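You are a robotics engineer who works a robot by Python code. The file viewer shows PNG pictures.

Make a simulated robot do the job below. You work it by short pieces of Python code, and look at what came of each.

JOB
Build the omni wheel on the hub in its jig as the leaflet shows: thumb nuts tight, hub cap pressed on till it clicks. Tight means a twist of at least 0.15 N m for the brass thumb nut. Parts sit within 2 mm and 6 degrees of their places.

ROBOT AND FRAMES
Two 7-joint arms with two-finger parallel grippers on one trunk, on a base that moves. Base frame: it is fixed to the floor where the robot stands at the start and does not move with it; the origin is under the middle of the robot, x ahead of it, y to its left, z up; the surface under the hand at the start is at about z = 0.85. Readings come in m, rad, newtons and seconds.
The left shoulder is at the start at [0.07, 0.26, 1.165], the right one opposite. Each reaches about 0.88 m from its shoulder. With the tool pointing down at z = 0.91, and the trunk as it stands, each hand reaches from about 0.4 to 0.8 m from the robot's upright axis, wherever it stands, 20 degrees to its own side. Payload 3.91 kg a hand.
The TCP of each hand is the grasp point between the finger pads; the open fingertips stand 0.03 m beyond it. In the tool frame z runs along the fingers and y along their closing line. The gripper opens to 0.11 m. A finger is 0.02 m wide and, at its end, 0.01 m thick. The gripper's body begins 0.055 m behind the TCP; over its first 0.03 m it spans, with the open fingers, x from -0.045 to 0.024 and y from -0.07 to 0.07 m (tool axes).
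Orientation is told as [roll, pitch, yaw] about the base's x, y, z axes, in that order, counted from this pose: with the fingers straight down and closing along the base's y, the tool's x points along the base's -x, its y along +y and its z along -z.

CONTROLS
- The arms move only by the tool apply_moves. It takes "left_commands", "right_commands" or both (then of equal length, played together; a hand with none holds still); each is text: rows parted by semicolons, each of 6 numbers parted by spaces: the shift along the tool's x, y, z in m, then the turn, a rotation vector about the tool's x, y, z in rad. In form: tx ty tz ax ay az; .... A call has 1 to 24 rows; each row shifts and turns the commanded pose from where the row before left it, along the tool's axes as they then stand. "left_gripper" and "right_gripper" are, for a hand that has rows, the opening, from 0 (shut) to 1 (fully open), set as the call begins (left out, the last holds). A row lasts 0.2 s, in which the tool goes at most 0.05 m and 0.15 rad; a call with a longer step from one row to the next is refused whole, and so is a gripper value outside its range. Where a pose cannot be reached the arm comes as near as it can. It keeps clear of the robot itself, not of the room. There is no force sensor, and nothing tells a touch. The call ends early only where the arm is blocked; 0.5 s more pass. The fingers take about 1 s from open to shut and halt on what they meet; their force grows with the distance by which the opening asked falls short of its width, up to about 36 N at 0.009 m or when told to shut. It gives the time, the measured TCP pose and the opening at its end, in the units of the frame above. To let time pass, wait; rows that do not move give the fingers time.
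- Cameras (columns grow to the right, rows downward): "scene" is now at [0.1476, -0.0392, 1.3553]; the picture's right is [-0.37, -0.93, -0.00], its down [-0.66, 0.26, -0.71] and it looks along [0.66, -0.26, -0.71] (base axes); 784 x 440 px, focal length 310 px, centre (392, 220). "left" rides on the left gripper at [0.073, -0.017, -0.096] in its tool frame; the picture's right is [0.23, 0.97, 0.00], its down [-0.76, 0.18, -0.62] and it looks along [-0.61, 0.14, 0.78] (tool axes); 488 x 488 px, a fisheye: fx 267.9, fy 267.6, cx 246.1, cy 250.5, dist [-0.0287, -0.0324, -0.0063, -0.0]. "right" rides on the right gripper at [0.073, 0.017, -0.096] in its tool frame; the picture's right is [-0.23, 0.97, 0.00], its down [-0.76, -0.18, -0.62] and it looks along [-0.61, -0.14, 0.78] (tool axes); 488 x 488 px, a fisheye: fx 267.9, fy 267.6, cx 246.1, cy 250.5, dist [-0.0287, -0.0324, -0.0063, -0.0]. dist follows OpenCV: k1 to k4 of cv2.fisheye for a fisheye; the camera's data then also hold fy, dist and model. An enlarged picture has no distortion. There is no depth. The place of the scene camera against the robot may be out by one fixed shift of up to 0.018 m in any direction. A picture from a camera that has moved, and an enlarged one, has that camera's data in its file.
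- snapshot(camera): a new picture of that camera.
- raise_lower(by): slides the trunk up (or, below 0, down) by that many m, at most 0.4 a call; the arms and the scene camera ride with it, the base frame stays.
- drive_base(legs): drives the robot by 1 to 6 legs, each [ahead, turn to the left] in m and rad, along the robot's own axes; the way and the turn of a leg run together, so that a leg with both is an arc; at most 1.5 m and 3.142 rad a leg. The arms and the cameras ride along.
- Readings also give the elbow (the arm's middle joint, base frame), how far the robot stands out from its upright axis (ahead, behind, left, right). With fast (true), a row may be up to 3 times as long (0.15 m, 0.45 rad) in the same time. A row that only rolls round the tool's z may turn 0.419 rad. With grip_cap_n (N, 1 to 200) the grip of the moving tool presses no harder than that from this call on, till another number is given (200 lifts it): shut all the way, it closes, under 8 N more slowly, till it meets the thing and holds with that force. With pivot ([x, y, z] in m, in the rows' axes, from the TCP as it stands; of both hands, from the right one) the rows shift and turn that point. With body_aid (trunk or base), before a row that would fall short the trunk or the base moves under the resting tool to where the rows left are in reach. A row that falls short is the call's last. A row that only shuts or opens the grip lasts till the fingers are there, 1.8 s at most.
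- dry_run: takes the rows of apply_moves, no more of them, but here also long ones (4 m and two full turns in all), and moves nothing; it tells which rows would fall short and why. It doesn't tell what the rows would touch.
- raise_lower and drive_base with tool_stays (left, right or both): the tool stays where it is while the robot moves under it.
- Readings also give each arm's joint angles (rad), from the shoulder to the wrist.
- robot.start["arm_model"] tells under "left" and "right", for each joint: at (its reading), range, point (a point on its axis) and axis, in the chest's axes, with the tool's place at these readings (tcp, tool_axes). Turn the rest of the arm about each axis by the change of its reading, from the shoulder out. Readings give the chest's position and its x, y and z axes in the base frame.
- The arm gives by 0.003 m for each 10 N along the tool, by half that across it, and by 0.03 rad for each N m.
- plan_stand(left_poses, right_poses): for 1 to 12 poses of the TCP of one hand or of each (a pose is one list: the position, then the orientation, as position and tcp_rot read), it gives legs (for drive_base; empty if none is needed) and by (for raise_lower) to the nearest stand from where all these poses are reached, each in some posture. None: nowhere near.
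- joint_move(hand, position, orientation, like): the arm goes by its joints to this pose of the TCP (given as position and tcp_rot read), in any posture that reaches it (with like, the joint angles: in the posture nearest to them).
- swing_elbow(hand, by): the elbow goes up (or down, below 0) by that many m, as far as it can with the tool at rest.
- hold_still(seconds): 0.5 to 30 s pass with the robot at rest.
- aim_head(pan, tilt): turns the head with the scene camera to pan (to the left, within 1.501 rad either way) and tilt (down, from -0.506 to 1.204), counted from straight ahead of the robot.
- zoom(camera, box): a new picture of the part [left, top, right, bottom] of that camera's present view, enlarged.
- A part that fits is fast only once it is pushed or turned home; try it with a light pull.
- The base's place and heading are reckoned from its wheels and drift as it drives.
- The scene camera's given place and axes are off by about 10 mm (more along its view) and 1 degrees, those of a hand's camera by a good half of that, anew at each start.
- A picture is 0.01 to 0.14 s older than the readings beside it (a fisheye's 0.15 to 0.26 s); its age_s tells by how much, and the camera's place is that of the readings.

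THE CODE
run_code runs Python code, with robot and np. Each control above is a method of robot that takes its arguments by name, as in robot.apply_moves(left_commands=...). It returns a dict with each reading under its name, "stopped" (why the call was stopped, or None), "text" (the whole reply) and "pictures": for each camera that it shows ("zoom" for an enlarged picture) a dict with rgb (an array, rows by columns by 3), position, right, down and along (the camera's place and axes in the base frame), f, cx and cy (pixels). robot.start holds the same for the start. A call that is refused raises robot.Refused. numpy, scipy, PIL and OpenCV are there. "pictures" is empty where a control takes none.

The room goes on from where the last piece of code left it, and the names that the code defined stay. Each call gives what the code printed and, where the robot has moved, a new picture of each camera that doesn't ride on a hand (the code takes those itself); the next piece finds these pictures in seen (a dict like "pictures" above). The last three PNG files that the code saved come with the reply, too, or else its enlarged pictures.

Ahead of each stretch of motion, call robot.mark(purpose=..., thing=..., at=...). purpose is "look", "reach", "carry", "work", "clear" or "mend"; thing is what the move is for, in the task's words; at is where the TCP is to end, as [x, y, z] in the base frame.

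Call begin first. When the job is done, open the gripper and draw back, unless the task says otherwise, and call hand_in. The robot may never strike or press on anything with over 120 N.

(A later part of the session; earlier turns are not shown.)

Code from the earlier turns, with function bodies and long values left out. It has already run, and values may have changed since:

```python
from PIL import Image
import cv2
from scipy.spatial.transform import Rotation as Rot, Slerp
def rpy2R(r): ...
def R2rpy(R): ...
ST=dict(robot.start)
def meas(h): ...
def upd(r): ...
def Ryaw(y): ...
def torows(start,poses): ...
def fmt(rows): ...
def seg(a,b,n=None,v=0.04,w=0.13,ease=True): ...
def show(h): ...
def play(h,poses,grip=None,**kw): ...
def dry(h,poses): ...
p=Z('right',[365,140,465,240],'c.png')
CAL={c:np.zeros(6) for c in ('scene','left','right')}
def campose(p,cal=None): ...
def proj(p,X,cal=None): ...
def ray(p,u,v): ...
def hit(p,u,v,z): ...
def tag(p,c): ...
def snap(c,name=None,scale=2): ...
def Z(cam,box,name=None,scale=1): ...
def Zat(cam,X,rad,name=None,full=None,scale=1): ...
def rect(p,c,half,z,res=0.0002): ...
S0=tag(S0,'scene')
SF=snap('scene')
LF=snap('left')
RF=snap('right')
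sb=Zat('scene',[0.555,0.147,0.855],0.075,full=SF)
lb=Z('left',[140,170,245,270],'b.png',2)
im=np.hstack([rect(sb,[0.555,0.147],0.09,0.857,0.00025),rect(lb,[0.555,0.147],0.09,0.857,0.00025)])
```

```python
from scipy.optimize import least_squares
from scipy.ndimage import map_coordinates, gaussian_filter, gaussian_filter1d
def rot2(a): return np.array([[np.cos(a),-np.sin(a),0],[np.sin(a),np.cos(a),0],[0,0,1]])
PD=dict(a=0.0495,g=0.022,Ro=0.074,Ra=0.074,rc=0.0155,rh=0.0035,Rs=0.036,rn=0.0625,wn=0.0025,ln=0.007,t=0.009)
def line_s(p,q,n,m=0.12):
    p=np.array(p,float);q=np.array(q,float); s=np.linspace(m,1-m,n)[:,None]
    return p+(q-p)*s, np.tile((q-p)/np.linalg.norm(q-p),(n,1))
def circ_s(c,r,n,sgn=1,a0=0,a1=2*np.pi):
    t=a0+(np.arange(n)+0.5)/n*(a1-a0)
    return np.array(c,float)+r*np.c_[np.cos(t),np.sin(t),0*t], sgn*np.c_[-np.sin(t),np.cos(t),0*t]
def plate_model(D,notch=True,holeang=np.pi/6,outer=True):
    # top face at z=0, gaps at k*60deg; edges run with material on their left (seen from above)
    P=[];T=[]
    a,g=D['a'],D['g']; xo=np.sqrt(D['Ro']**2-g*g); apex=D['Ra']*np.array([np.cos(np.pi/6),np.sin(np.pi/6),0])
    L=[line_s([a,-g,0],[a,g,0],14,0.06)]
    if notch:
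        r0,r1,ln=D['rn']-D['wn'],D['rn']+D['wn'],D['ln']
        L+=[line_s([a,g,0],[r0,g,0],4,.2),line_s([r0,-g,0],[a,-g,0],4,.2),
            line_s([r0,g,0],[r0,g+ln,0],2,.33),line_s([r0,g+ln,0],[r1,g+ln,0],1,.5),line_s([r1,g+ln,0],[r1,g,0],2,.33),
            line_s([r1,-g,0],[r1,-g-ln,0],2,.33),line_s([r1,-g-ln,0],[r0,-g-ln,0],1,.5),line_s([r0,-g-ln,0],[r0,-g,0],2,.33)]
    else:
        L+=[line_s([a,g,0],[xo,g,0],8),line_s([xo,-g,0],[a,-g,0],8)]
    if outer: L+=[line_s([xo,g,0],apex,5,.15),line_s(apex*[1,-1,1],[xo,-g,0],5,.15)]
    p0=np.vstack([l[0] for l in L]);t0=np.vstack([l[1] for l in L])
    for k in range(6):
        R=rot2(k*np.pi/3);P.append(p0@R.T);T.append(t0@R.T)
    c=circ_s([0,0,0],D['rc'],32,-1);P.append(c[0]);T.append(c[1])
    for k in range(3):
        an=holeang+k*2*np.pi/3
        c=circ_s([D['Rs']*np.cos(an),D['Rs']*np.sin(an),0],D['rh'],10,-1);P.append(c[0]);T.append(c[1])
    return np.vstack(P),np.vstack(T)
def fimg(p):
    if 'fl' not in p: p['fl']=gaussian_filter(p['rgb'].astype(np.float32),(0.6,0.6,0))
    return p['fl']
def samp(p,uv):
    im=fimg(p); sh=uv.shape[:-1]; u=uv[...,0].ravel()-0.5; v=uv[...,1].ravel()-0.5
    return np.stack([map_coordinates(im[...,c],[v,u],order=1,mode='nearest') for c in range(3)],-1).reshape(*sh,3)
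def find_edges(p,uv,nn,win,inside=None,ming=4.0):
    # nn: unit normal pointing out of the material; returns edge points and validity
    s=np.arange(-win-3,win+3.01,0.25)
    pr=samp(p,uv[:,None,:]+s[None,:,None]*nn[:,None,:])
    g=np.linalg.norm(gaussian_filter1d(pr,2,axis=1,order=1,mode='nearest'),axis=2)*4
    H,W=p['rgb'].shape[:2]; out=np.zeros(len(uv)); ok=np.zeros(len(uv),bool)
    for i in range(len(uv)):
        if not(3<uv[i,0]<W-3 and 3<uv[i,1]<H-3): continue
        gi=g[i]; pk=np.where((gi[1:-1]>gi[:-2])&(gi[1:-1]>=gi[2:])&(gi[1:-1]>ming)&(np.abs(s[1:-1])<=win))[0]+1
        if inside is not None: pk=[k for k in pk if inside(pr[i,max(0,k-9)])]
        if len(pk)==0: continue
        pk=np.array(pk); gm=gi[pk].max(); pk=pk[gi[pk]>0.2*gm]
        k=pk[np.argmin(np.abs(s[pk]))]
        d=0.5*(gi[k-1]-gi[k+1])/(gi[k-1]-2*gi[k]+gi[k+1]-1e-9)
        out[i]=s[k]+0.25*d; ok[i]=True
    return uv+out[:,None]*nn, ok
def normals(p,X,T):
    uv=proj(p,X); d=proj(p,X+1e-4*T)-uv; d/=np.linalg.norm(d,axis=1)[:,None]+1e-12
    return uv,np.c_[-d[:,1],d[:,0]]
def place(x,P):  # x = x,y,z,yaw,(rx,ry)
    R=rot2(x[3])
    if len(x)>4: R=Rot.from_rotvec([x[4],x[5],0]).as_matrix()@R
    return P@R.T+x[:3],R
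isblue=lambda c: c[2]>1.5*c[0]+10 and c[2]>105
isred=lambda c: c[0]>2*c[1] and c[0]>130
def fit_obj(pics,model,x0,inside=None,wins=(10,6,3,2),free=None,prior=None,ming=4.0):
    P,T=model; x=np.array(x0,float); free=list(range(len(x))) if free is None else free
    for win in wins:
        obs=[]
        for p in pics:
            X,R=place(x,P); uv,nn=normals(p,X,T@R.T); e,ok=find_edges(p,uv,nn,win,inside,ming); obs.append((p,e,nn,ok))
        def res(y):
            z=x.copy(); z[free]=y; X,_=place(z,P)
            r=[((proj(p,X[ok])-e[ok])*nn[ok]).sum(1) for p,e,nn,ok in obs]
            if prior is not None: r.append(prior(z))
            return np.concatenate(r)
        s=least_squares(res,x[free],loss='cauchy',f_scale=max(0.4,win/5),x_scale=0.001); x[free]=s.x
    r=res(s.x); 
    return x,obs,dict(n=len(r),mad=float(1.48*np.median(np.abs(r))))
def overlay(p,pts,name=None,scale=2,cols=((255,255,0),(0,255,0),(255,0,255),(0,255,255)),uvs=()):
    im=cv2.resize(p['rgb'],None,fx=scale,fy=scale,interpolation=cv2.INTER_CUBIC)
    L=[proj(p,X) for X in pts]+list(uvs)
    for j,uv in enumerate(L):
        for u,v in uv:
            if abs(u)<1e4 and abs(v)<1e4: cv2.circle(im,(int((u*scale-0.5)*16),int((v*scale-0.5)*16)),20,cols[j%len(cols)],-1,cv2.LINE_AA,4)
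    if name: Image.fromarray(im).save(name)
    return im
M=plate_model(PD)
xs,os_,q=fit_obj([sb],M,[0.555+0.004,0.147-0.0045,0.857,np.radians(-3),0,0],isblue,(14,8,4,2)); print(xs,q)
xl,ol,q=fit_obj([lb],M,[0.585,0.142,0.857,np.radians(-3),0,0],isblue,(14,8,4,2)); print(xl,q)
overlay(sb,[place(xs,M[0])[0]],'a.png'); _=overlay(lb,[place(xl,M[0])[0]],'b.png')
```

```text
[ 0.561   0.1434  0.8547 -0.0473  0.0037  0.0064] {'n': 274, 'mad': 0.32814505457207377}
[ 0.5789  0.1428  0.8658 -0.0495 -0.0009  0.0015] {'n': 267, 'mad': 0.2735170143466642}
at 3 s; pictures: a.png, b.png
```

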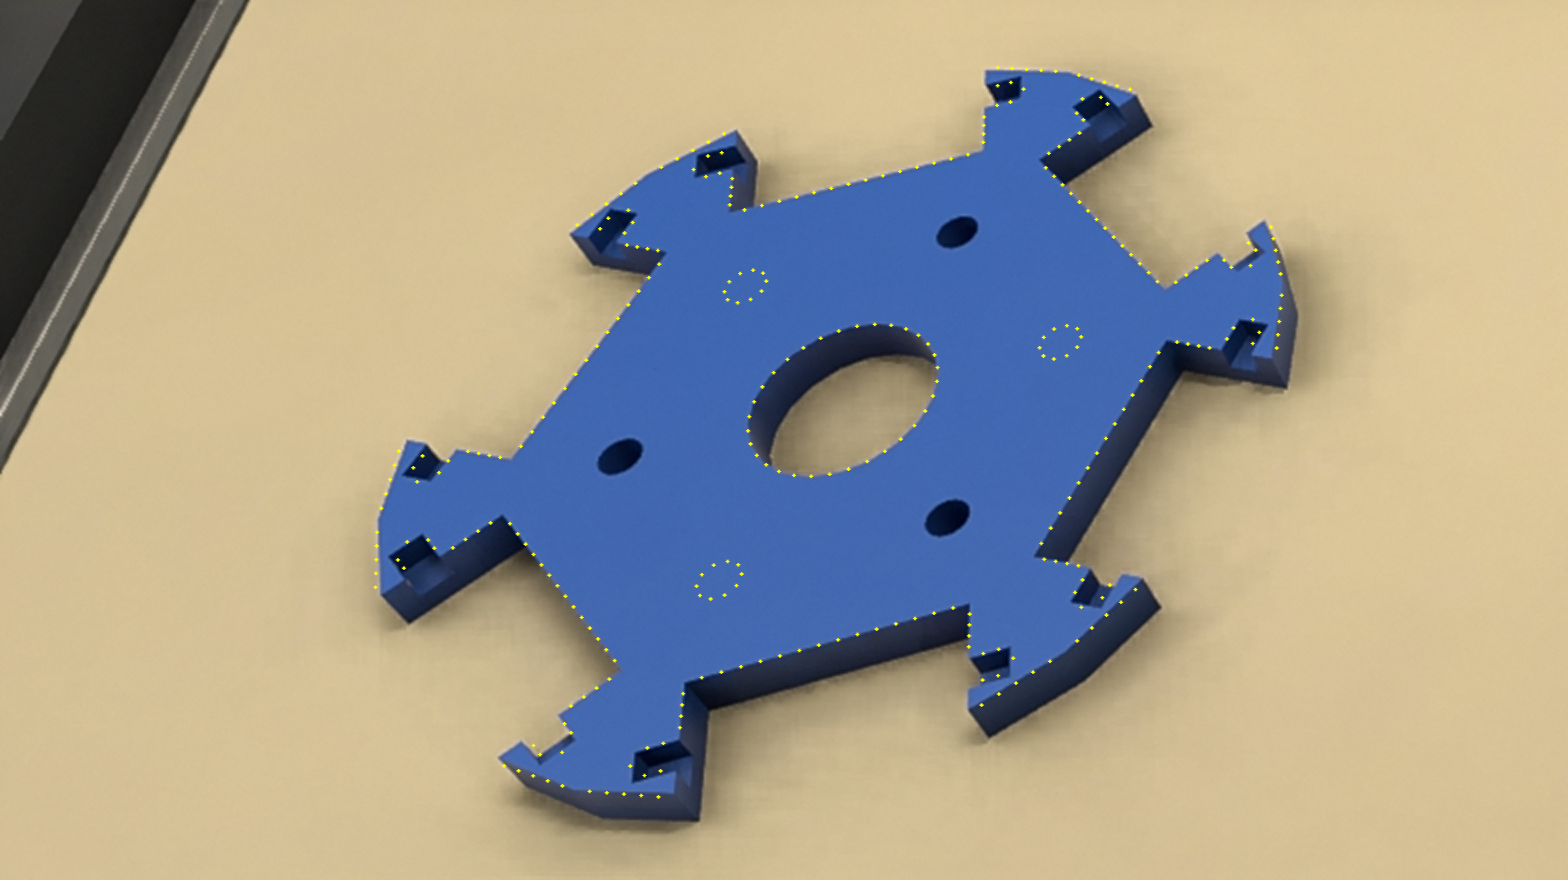

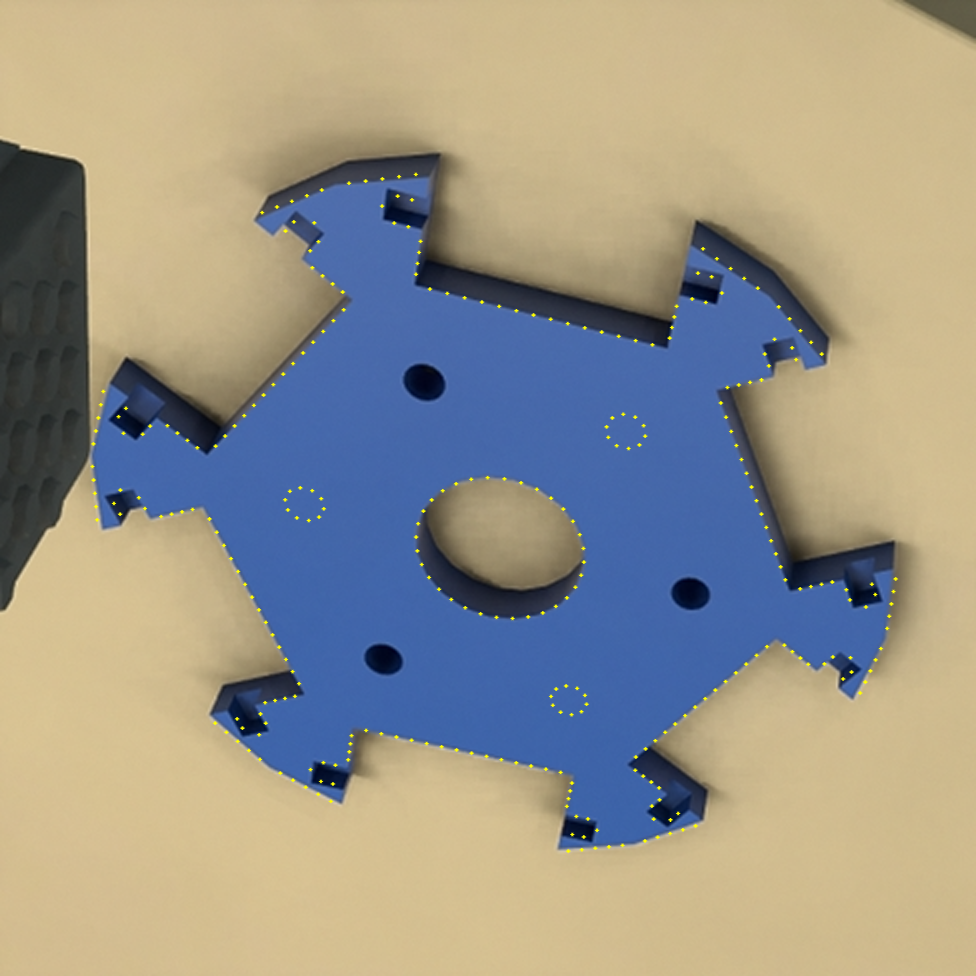

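```python
def fit_dims(pics,xs0,D,keys,mk,inside,wins=(4,2,2)):
    D=dict(D); xs0=[np.array(x,float) for x in xs0]
    for win in wins:
        P,T=mk(D); obs=[]
        for p,x in zip(pics,xs0):
            X,R=place(x,P); uv,nn=normals(p,X,T@R.T); e,ok=find_edges(p,uv,nn,win,inside); obs.append((p,e,nn,ok))
        n=len(xs0[0])
        def res(y):
            d=dict(D); d.update(zip(keys,y[:len(keys)])); P,_=mk(d); r=[]
            for i,(p,e,nn,ok) in enumerate(obs):
                X,_=place(y[len(keys)+i*n:len(keys)+i*n+n],P); r.append(((proj(p,X[ok])-e[ok])*nn[ok]).sum(1))
            return np.concatenate(r)
        s=least_squares(res,np.r_[[D[k] for k in keys],np.concatenate(xs0)],loss='cauchy',f_scale=0.4,x_scale=0.001)
        D.update(zip(keys,s.x[:len(keys)])); xs0=list(s.x[len(keys):].reshape(-1,n))
    print({k:round(float(v)*1000,2) for k,v in D.items()},1.48*np.median(np.abs(s.fun)),len(s.fun))
    return D,xs0
xs[3]+=np.pi/3; xl[3]+=np.pi/3
PD['wn']=0.003; PD['rn']=0.063
PD,(xs,xl)=fit_dims([sb,lb],[xs,xl],PD,['a','g','Ro','Ra','rc','rh','rn','wn','ln'],plate_model,isblue)
print(xs,xl)
sc=Zat('scene',[0.581,-0.522,0.87],0.08,full=SF); sr=Zat('scene',[0.499,-0.737,0.86],0.08,full=SF); srs=Zat('scene',[0.8086,-0.4533,0.855],0.08,full=SF)
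rc_=Z('right',[228,200,328,290]); rr=Z('right',[90,188,190,270])
im=np.vstack([np.hstack([rect(sc,[0.57,-0.51],0.11,0.875,0.0004),rect(sr,[0.49,-0.71],0.11,0.875,0.0004),rect(srs,[0.8,-0.45],0.11,0.863,0.0004)]),
 np.hstack([rect(rc_,[0.57,-0.51],0.11,0.875,0.0004),rect(rr,[0.49,-0.71],0.11,0.875,0.0004),rect(rr,[0.49,-0.71],0.11,0.875,0.0004)*0])])
Image.fromarray(im).save('a.png')
```

```text
{'a': 49.52, 'g': 21.97, 'Ro': 73.17, 'Ra': 73.99, 'rc': 15.42, 'rh': 3.55, 'Rs': 36.0, 'rn': 62.99, 'wn': 2.84, 'ln': 6.54, 't': 9.0} 0.13413560645276024 628
[0.5609 0.1434 0.8548 0.9997 0.0038 0.0053] [ 0.5787  0.1428  0.8661  0.9977 -0.0009  0.0013]
at 3 s; pictures: a.png
```

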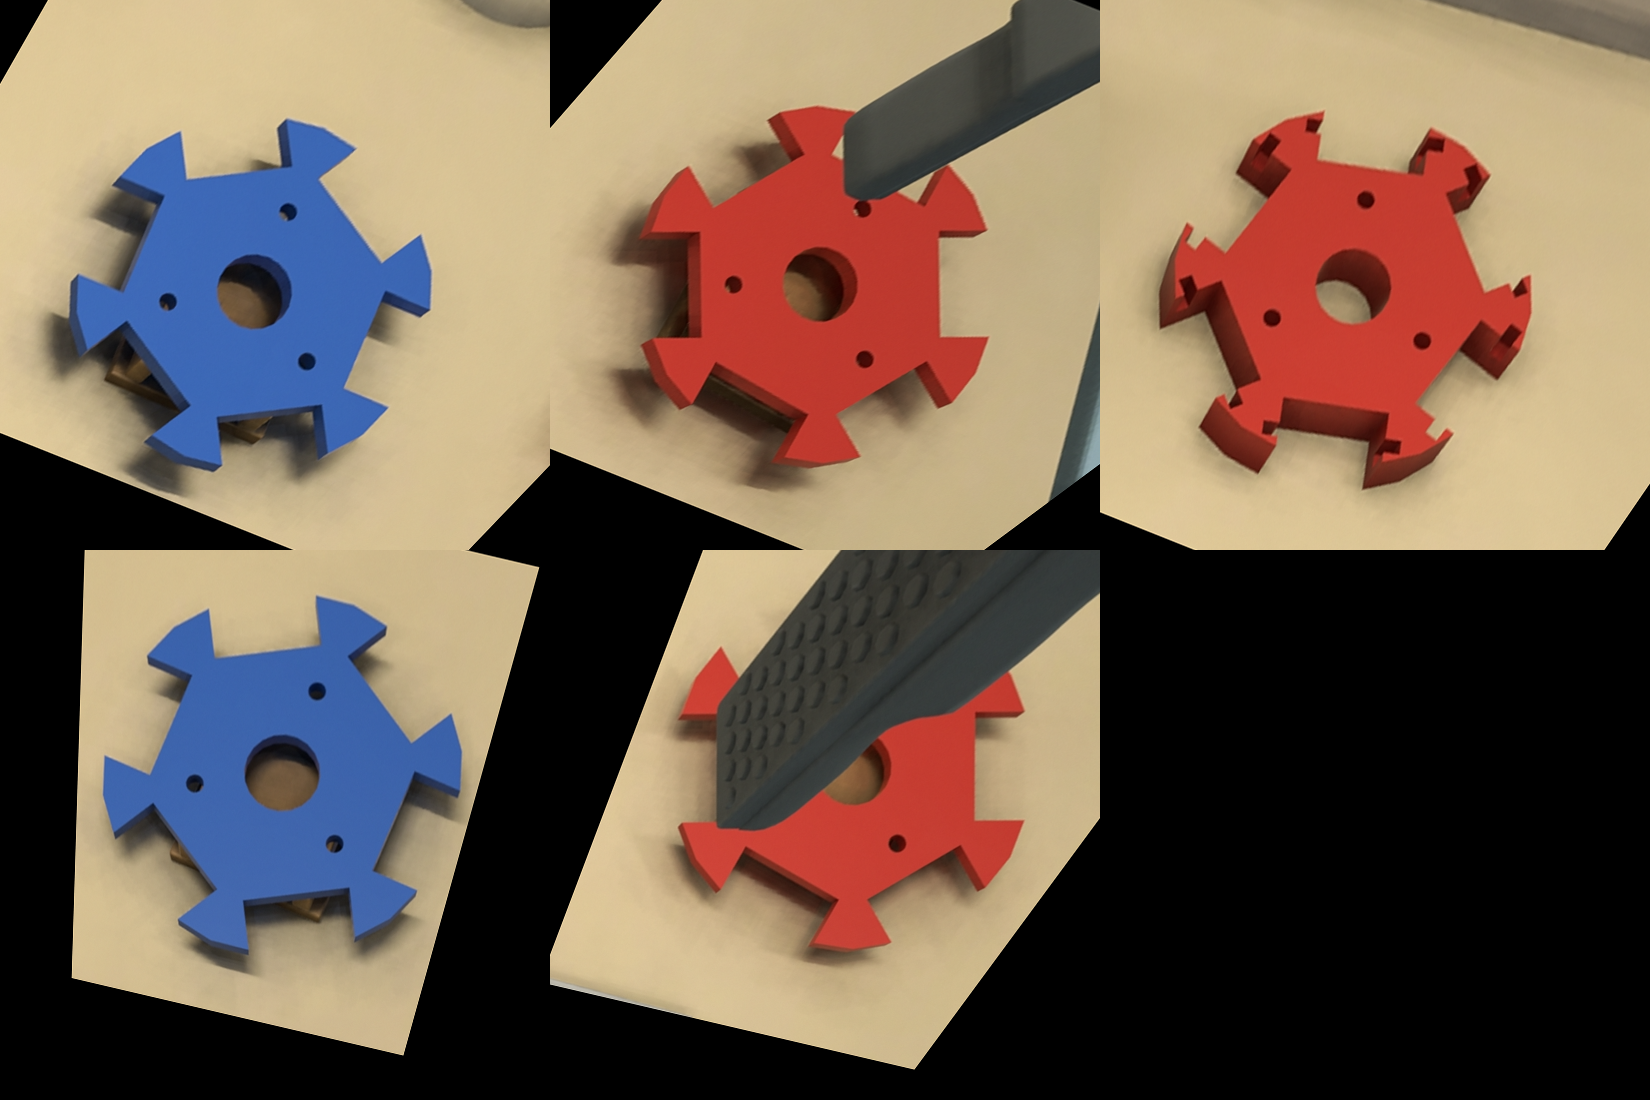

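```python
MB=plate_model(PD); MR=plate_model(PD,holeang=0); MBC=plate_model(PD,notch=False); MRC=plate_model(PD,notch=False,holeang=0)
def rp(c,half,res,u,v): return np.array([c[0]+half-v*res,c[1]+half-u*res])
c=rp([0.57,-0.51],0.11,0.0004,254,291); h=rp([0.57,-0.51],0.11,0.0004,168,301); an=np.arctan2(*(h-c)[::-1])
x1,o1,q=fit_obj([sc],MBC,[*c,0.875,an-np.pi/6,0,0],isblue,(10,6,3,2)); print(x1,q)
c=rp([0.57,-0.51],0.11,0.0004,282,223)
x2,o2,q=fit_obj([rc_],MBC,[*c,0.875,an-np.pi/6,0,0],isblue,(10,6,3,2)); print(x2,q)
c=rp([0.49,-0.71],0.11,0.0004,270,284); h=rp([0.49,-0.71],0.11,0.0004,183,284); an=np.arctan2(*(h-c)[::-1])
x3,o3,q=fit_obj([sr],MRC,[*c,0.875,an,0,0],isred,(10,6,3,2)); print(x3,q)
c=rp([0.49,-0.71],0.11,0.0004,303,217)
x4,o4,q=fit_obj([rr],MRC,[*c,0.875,an,0,0],isred,(10,6,3,2)); print(x4,q)
c=rp([0.8,-0.45],0.11,0.0004,253,286); h=rp([0.8,-0.45],0.11,0.0004,266,200); an=np.arctan2(*(h-c)[::-1])
x5,o5,q=fit_obj([srs],MR,[*c,0.863,an,0,0],isred,(10,6,3,2)); print(x5,q)
sh=Z('scene',[400,205,475,278],'a.png',2); rh=Z('right',[372,145,462,235],'b.png',2); lh=Z('left',[0,130,70,215],'c.png',2)
```

```text
[ 0.5762 -0.5162  0.86    1.1655  0.0035  0.0054] {'n': 301, 'mad': 0.16158742021030856}
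[ 0.5968 -0.5131  0.8676  1.1636 -0.0039 -0.0096] {'n': 302, 'mad': 0.1499577135687364}
[ 0.4969 -0.7291  0.8599  1.5779  0.0045  0.0052] {'n': 289, 'mad': 0.14033193703740507}
[ 0.5169 -0.7258  0.8684  1.5758 -0.0032 -0.0099] {'n': 180, 'mad': 0.11799973245725708}
[ 0.8109 -0.451   0.8512 -0.1464  0.004   0.0051] {'n': 312, 'mad': 0.17067374449556083}
at 3 s; pictures: a.png, b.png, c.png
```

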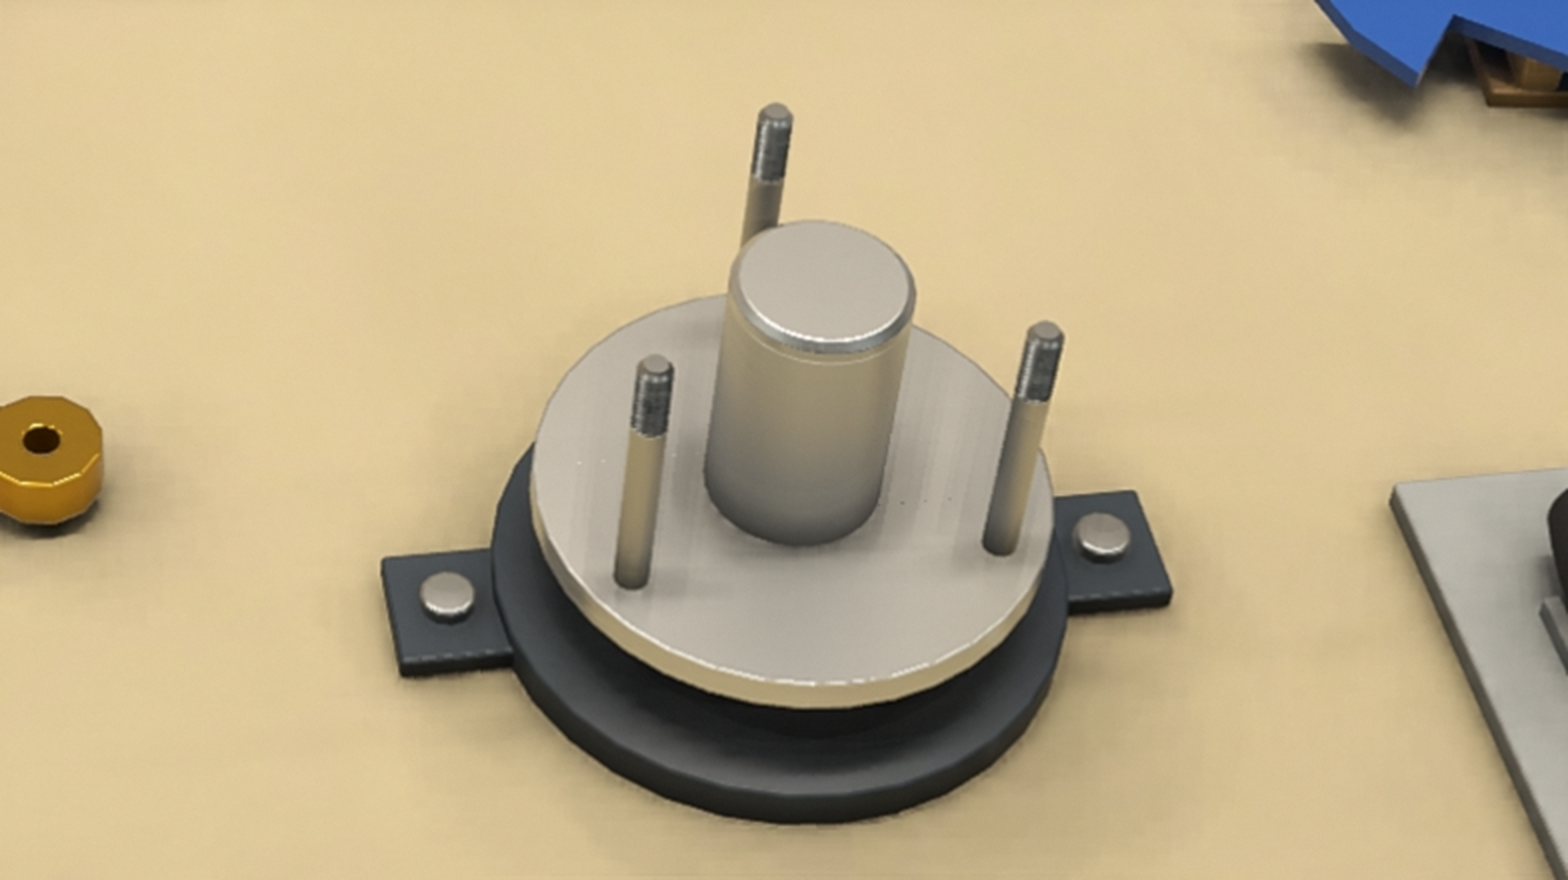

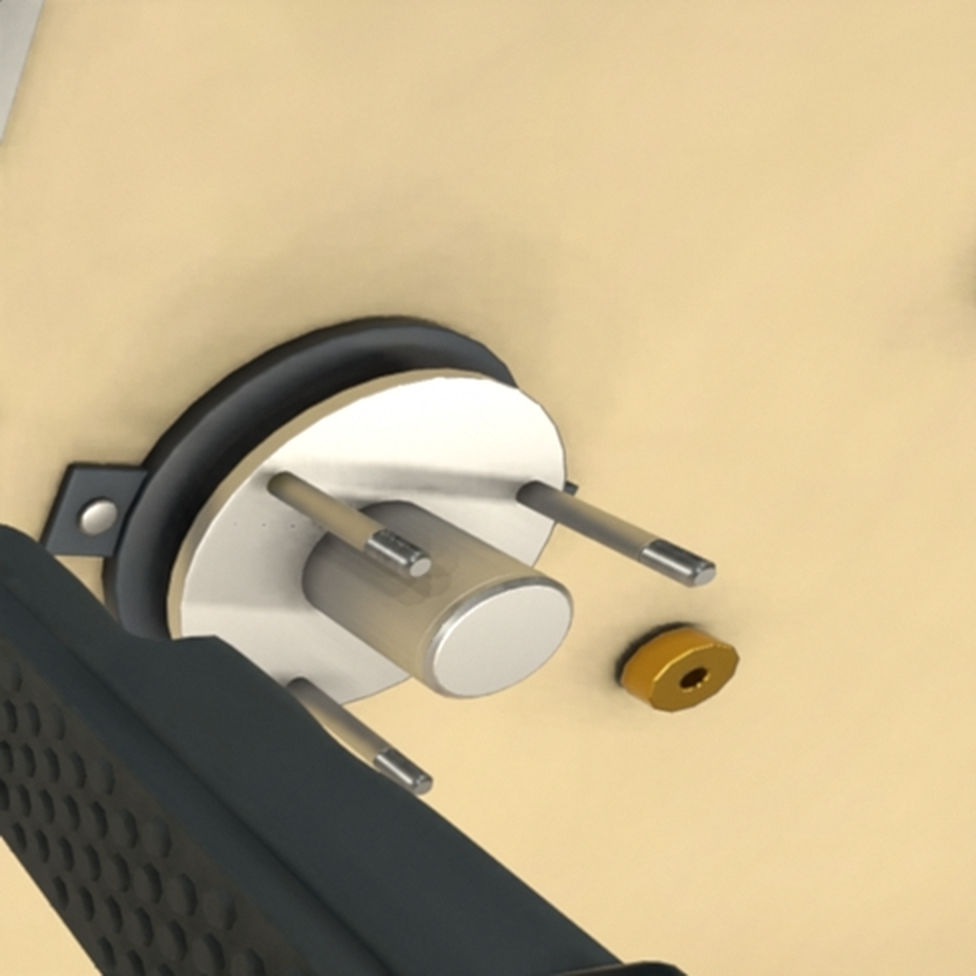

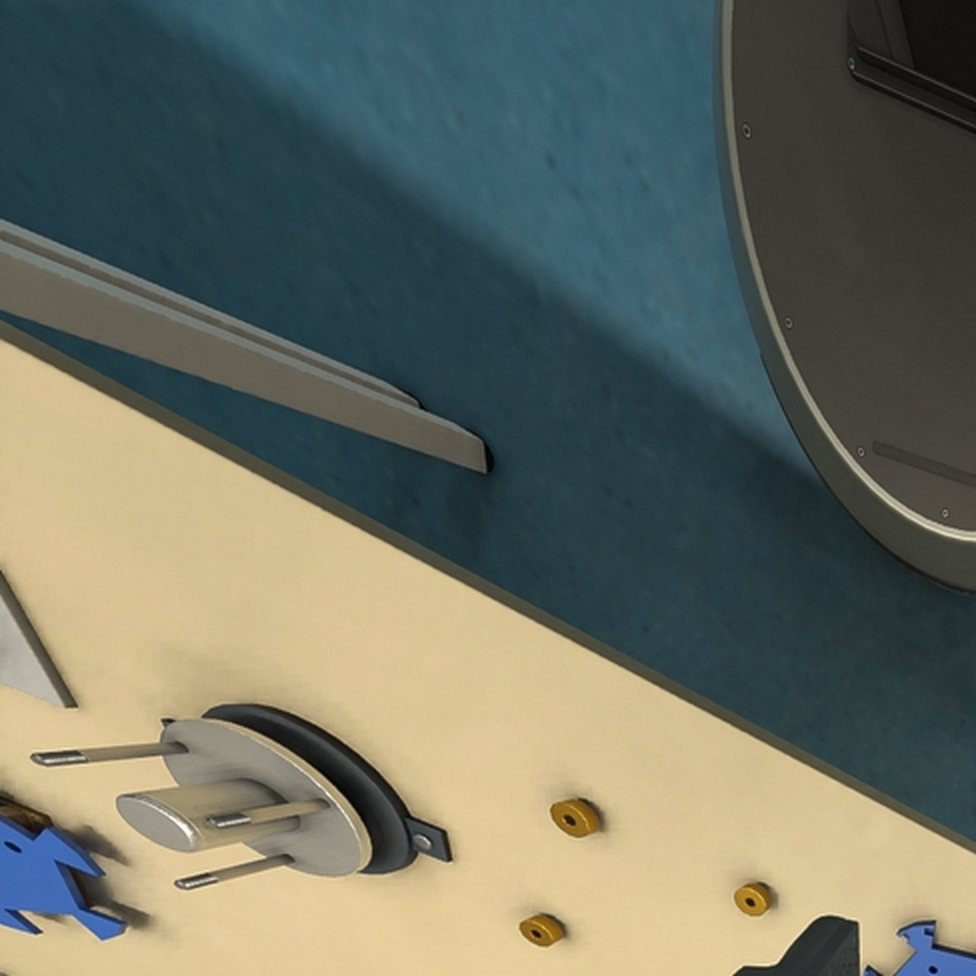

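```python
def tool2w(h,P,pose=None):
    p,R=meas(h) if pose is None else pose
    return np.atleast_2d(P)@R.T+p
def finger_pts(w):
    L=[]
    for s in(1,-1):
        y=s*w/2
        for x in(0.01,-0.01): L.append(line_s([x,y,-0.03],[x,y,0.03],13,0)[0])
        L.append(line_s([0.01,y,0.03],[-0.01,y,0.03],5,0)[0]); L.append(line_s([0.01,y,0.03],[0.01,y+s*0.01,0.03],3,0)[0])
    return np.vstack(L)
FZ={}
for h,F in(('right',RF),('left',LF)):
    ims=[]
    for s in(-1,1):
        p=Zat(h,tool2w(h,[0,s*0.057,0.012])[0],0.03,full=F); FZ[h,s]=p
        ims.append(overlay(p,[tool2w(h,finger_pts(ST[h+'_grip_width']))]))
    Image.fromarray(np.hstack(ims)).save(h+'.png')
p=Z('scene',[570,100,690,195]); FZ['sr']=p
_=overlay(p,[tool2w('right',finger_pts(0.11))],'c.png')
```

```text
at 3 s; pictures: right.png, left.png, c.png
```

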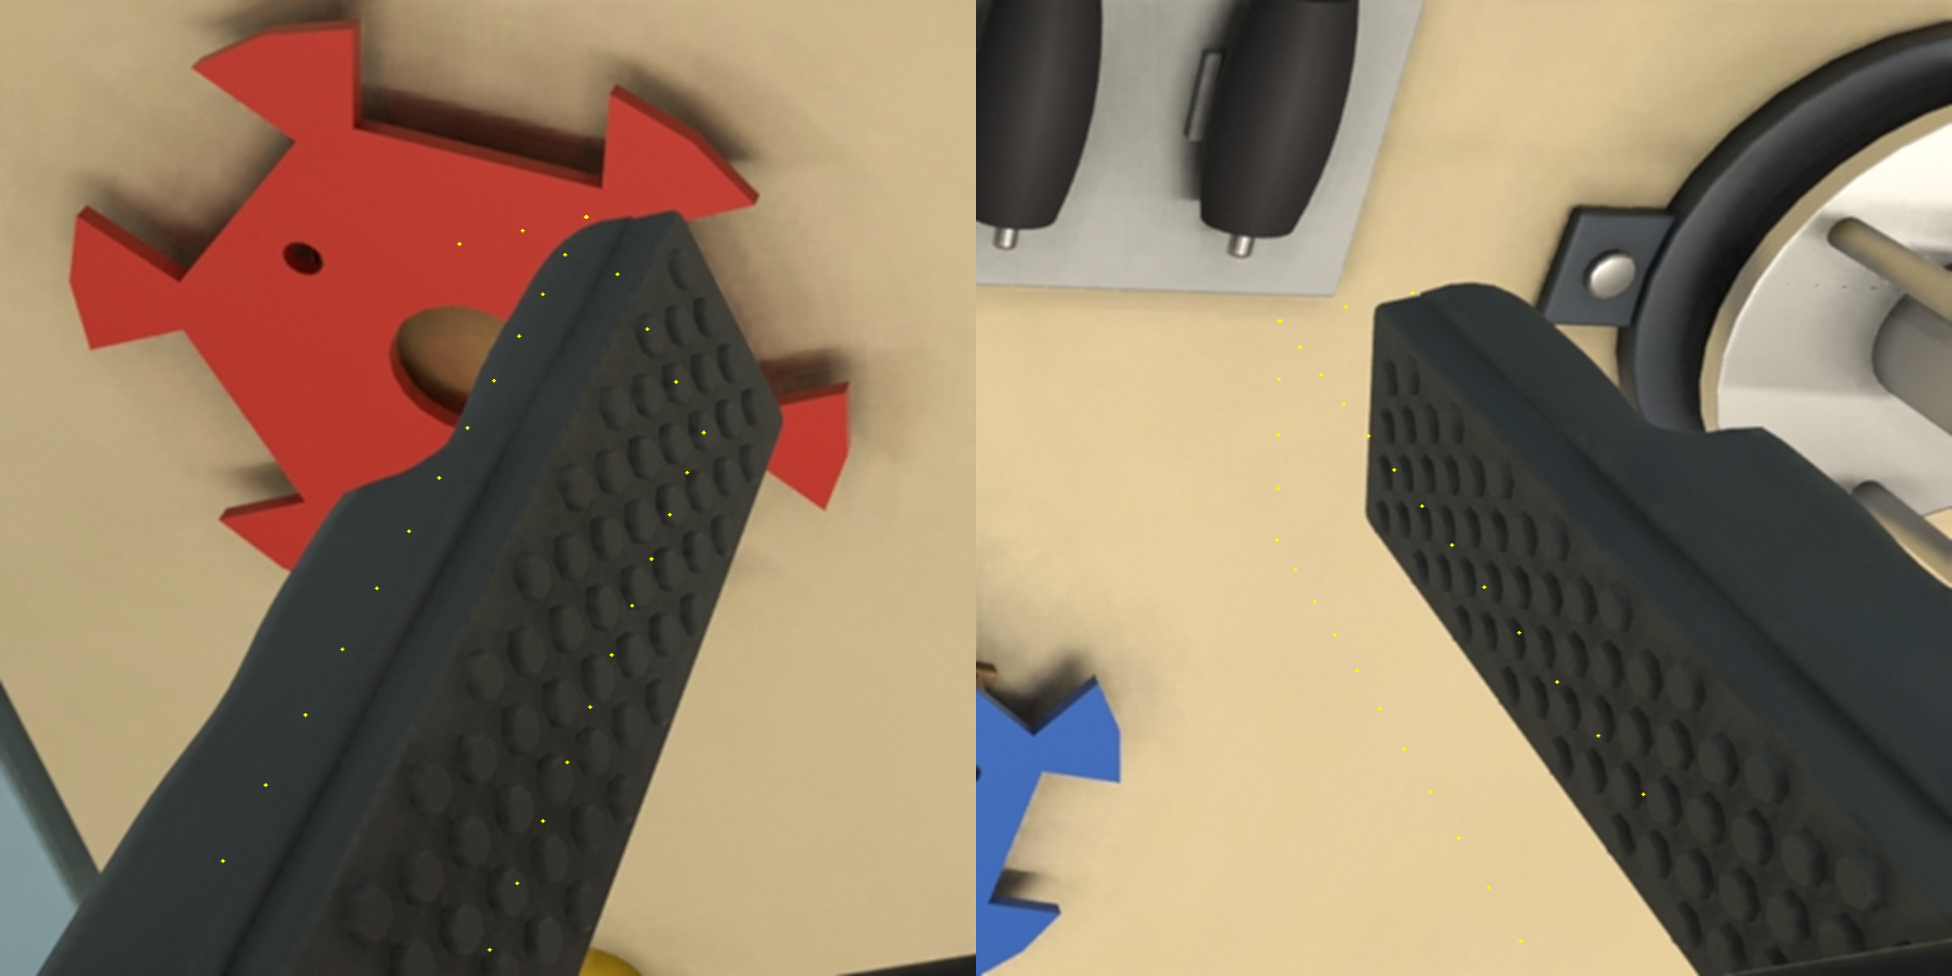

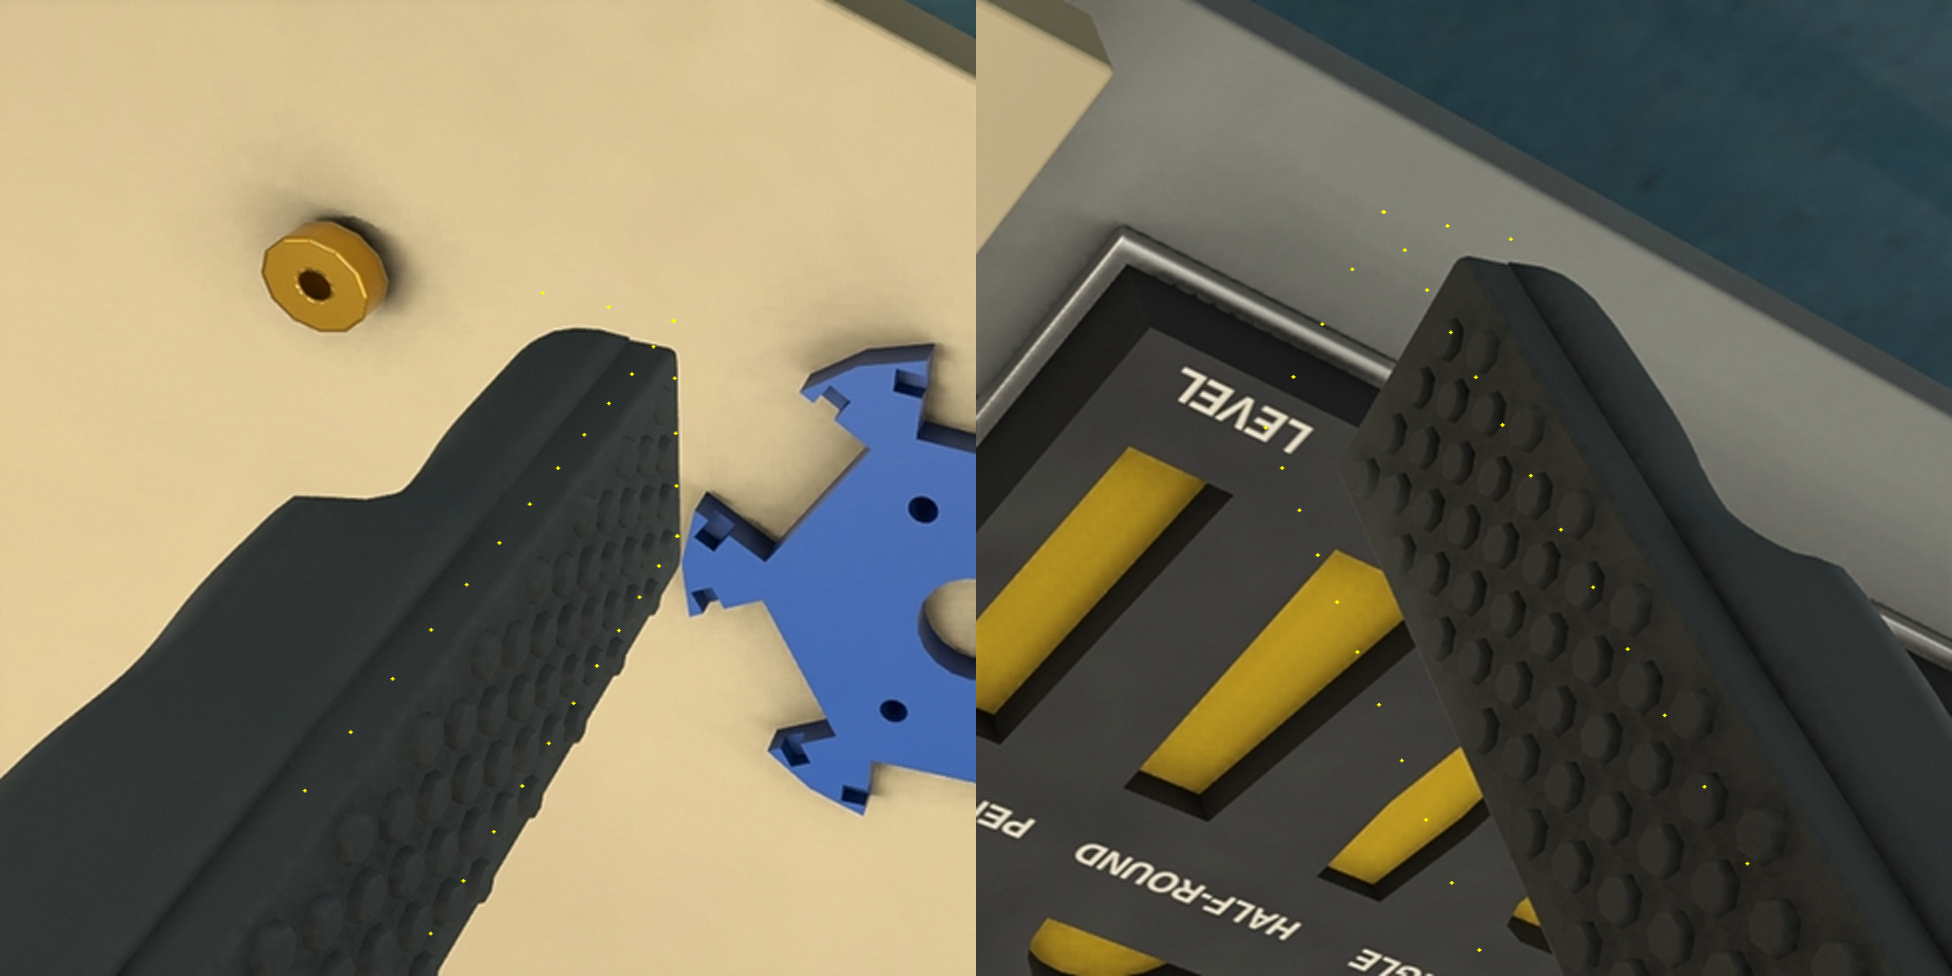

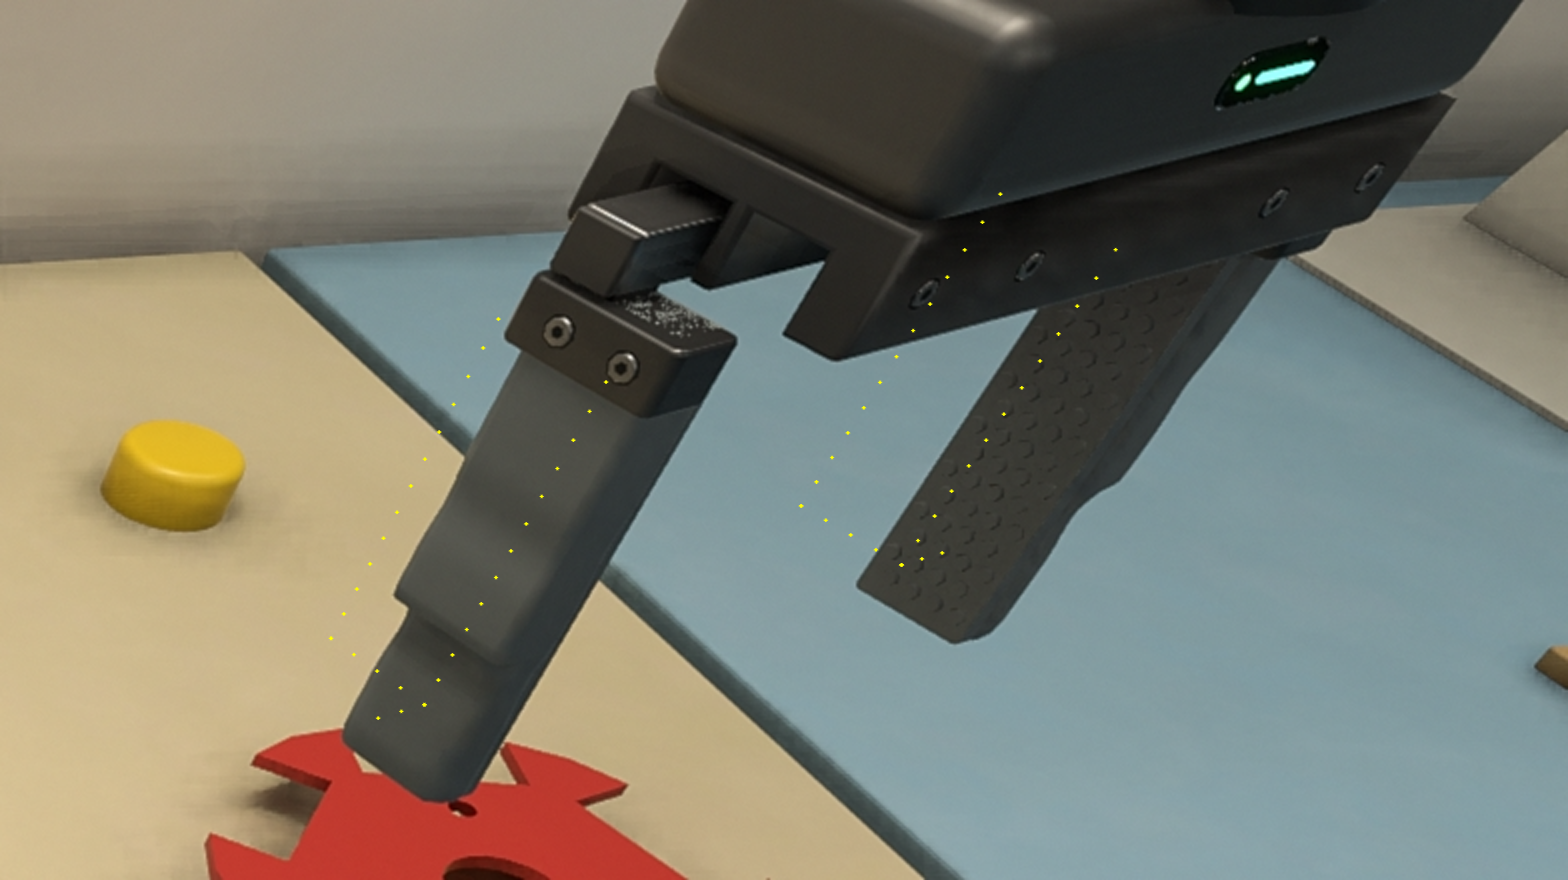

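```python
class BA:
    def __init__(s): s.v={}; s.pri={}; s.blocks={}
    def add(s,n,v,sig=None,mean=None):
        s.v[n]=np.array(v,float).ravel()
        sg=np.ones(len(s.v[n]))*(1.0 if sig is None else np.array(sig,float))
        s.pri[n]=(s.v[n].copy() if mean is None else np.array(mean,float),sg)
    def solve(s,iters=6,verbose=False):
        names=list(s.v); off={}; N=0
        for n in names: off[n]=N; N+=len(s.v[n])
        for it in range(iters):
            H=np.zeros((N,N)); g=np.zeros(N); st={}
            for n in names:
                m,sg=s.pri[n]; i=np.arange(len(m))+off[n]; H[i,i]+=1/sg**2; g[i]+=(s.v[n]-m)/sg**2
            for bn,(ps,fn,sig,rob) in s.blocks.items():
                r=fn(s.v); J=[]; idx=[]
                if len(r)==0: continue
                for n in ps:
                    for k in range(len(s.v[n])):
                        s.v[n][k]+=1e-6; J.append((fn(s.v)-r)/1e-6); s.v[n][k]-=1e-6; idx.append(off[n]+k)
                J=np.array(J).T; sc=max(rob,1.5*np.median(np.abs(r))); w=1/(1+(r/sc)**2)/sig**2
                H[np.ix_(idx,idx)]+=J.T@(J*w[:,None]); g[idx]+=J.T@(w*r); st[bn]=(len(r),1.48*np.median(np.abs(r)))
            d=-np.linalg.solve(H,g)
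            for n in names: s.v[n]+=d[off[n]:off[n]+len(s.v[n])]
            if np.abs(d).max()<3e-6: break
        C=np.linalg.inv(H); s.sd={n:np.sqrt(np.diag(C))[off[n]:off[n]+len(s.v[n])] for n in names}; s.st=st
        for c in CAL: CAL[c]=s.v['cal_'+c].copy()
        if verbose: print({k:(n,round(float(m),2)) for k,(n,m) in st.items()})
    def pr(s,*ns):
        for n in ns: print(n,s.v[n]*1000,'+-',np.round(s.sd[n]*1000,2))
B=BA()
B.add('cal_scene',np.zeros(6),[.012,.012,.015,.015,.015,.015])
for h in('left','right'): B.add('cal_'+h,np.zeros(6),[.005,.005,.006,.008,.008,.008])
STAND=0
B.add('stand0',np.zeros(3),1e-7)
def given(p):
    if 'Rc' not in p:
        Rc=np.c_[p['right'],p['down'],p['along']]; U,_,Vt=np.linalg.svd(Rc); p['Rc']=U@Vt
    return np.array(p['position']),p['Rc']
def rv(a):
    t=np.linalg.norm(a); K=np.array([[0,-a[2],a[1]],[a[2],0,-a[0]],[-a[1],a[0],0]])
    return np.eye(3)+K+K@K/2 if t<1e-5 else np.eye(3)+np.sin(t)/t*K+(1-np.cos(t))/t**2*K@K
def projY(p,Y):
    if p.get('model')=='fisheye':
        r=np.hypot(Y[:,0],Y[:,1])+1e-12; th=np.arctan2(r,Y[:,2]); k=p['dist']
        td=th*(1+k[0]*th**2+k[1]*th**4+k[2]*th**6+k[3]*th**8)
        return np.c_[p['f']*td*Y[:,0]/r+p['cx'],p['fy']*td*Y[:,1]/r+p['cy']]
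    return p['f']*Y[:,:2]/Y[:,2:3]+[p['cx'],p['cy']]
def stopname(p):
    n='n_%s_'%p['cam']+'_'.join('%.4f'%x for x in np.r_[p['position'],p['right'][:2]])
    if n not in B.v: B.add(n,np.zeros(6),[.0003]*3+[.001]*3 if p['cam']!='scene' else [.0003]*3+[.001]*3)
    return n
def pparams(p):
    p.setdefault('stand',STAND); p['nn']=stopname(p); return ['cal_'+p['cam'],p['nn'],'stand%d'%p['stand']]
def bpose(p,v):   # camera pose in the world (start) frame
    o,Rc=given(p); c=v['cal_'+p['cam']]; o,Rc=o+Rc@c[:3],Rc@rv(c[3:])
    n=v[p['nn']]; piv=p['tcp'][0] if p['cam']!='scene' else o; Rn=rv(n[3:]); o,Rc=piv+Rn@(o-piv)+n[:3],Rn@Rc
    s=v['stand%d'%p['stand']]; Rs=rot2(s[2]); return Rs@o+[s[0],s[1],0],Rs@Rc
def bproj(p,X,v):
    o,Rc=bpose(p,v); return projY(p,(np.atleast_2d(X)-o)@Rc)
def add_edges(name,p,objps,Xfn,e,nn,ok,sig=0.3):
    ps=pparams(p)+objps; e=e[ok]; nn=nn[ok]
    B.blocks[name]=(ps,lambda v:((bproj(p,Xfn(v)[ok],v)-e)*nn).sum(1),sig*max(1,np.sqrt(ok.sum()/30)),0.5)
def add_pts(name,p,objps,Xfn,uv,sig=0.6):
    ps=pparams(p)+objps; uv=np.atleast_2d(np.array(uv,float))
    B.blocks[name]=(ps,lambda v:(bproj(p,Xfn(v),v)-uv).ravel(),sig,3.0)
B.add('zt',[0.85],0.03); B.add('scale',[1.0],0.002); B.add('tseat',[0.009],0.0005); B.add('hcover',[0.017],0.01)
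def plateX(n,Mx,hn): return lambda v: (Mx[0]*v['scale'][0])@rot2(v[n][2]).T+[v[n][0],v[n][1],v['zt'][0]+v[hn][0]]
for n,Mx,hn,x,obs in [('bseat',MB,'tseat',xs,None),('bcover',MBC,'hcover',x1,o1+o2),('rcover',MRC,'hcover',x3,o3+o4),('rseat',MR,'tseat',x5,o5)]:
    B.add(n,[x[0],x[1],x[3]])
    if obs is None: obs=fit_obj([sb],MB,xs,isblue,(2,))[1]+fit_obj([lb],MB,xl,isblue,(2,))[1]
    for i,(p,e,nn,ok) in enumerate(obs): add_edges(f'{n}_{p["cam"]}{i}',p,[n,'zt','scale',hn],plateX(n,Mx,hn),e,nn,ok)
# hub: stud tips (k=0 far, 1 near left, 2 near right) and boss top centre
B.add('hub',[0.51,-0.275,0.0]); B.add('hubz',[0.085,0.085,0.03],0.03)  # stud tip, boss top, flange top above the table
def hubpts(v):
    x,y,a=v['hub']; zt=v['zt'][0]; R=0.036*v['scale'][0]
    return np.array([[x+R*np.cos(a+k*2*np.pi/3),y+R*np.sin(a+k*2*np.pi/3),zt+v['hubz'][0]] for k in range(3)]+[[x,y,zt+v['hubz'][1]]])
add_pts('hub_s0',sh,['hub','hubz','zt','scale'],hubpts,np.array([[775,112],[655,364],[1044,330],[823,281]])/2,1.0)
add_pts('hub_r0',rh,['hub','hubz','zt','scale'],hubpts,np.array([[424,785],[705,575],[421,566],[500,640]])/2,1.0)
add_pts('hub_l0',lh,['hub','hubz','zt','scale'],hubpts,np.array([[180,884],[211,821],[36,759],[157,823]])/2,1.5)
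B.solve(10,True); B.pr('cal_scene','cal_left','cal_right','zt','hcover','hub','hubz','bseat','rseat','bcover','rcover','scale')
```

```text
{'bseat_scene0': (314, 0.17), 'bseat_left1': (314, 0.11), 'bcover_scene0': (301, 0.16), 'bcover_right1': (302, 0.16), 'rcover_scene0': (289, 0.16), 'rcover_right1': (180, 0.15), 'rseat_scene0': (312, 0.17), 'hub_s0': (8, 0.51), 'hub_r0': (8, 0.29), 'hub_l0': (8, 0.69)}
cal_scene [ -9.625  -11.4355   4.9408   6.505    2.3779   0.4011] +- [3.6  3.44 4.05 1.07 3.55 3.51]
cal_left [ 2.1082 -3.3405  3.8473 -1.0336  0.9318 -0.1709] +- [3.53 3.62 4.15 1.74 3.32 3.9 ]
cal_right [-2.8468  1.7568 -3.6729 10.2933  2.3407  1.3172] +- [3.52 3.64 4.17 1.28 3.16 3.84]
zt [852.1916] +- [3.91]
hcover [16.8939] +- [0.61]
hub [ 512.2289 -276.9594 -263.5546] +- [3.75 3.55 6.48]
hubz [80.9091 77.0949 30.    ] +- [ 0.66  0.71 30.  ]
bseat [578.2509 145.3001 998.149 ] +- [3.98 3.67 4.82]
rseat [ 827.0066 -449.3778 -148.6972] +- [4.08 4.22 4.9 ]
bcover [ 592.0571 -513.9316 1163.5571] +- [4.1  3.71 4.83]
rcover [ 512.5437 -726.9153 1575.5199] +- [4.61 3.71 4.83]
scale [999.7857] +- [1.96]
at 3 s; pictures: none, as the robot has not moved
```

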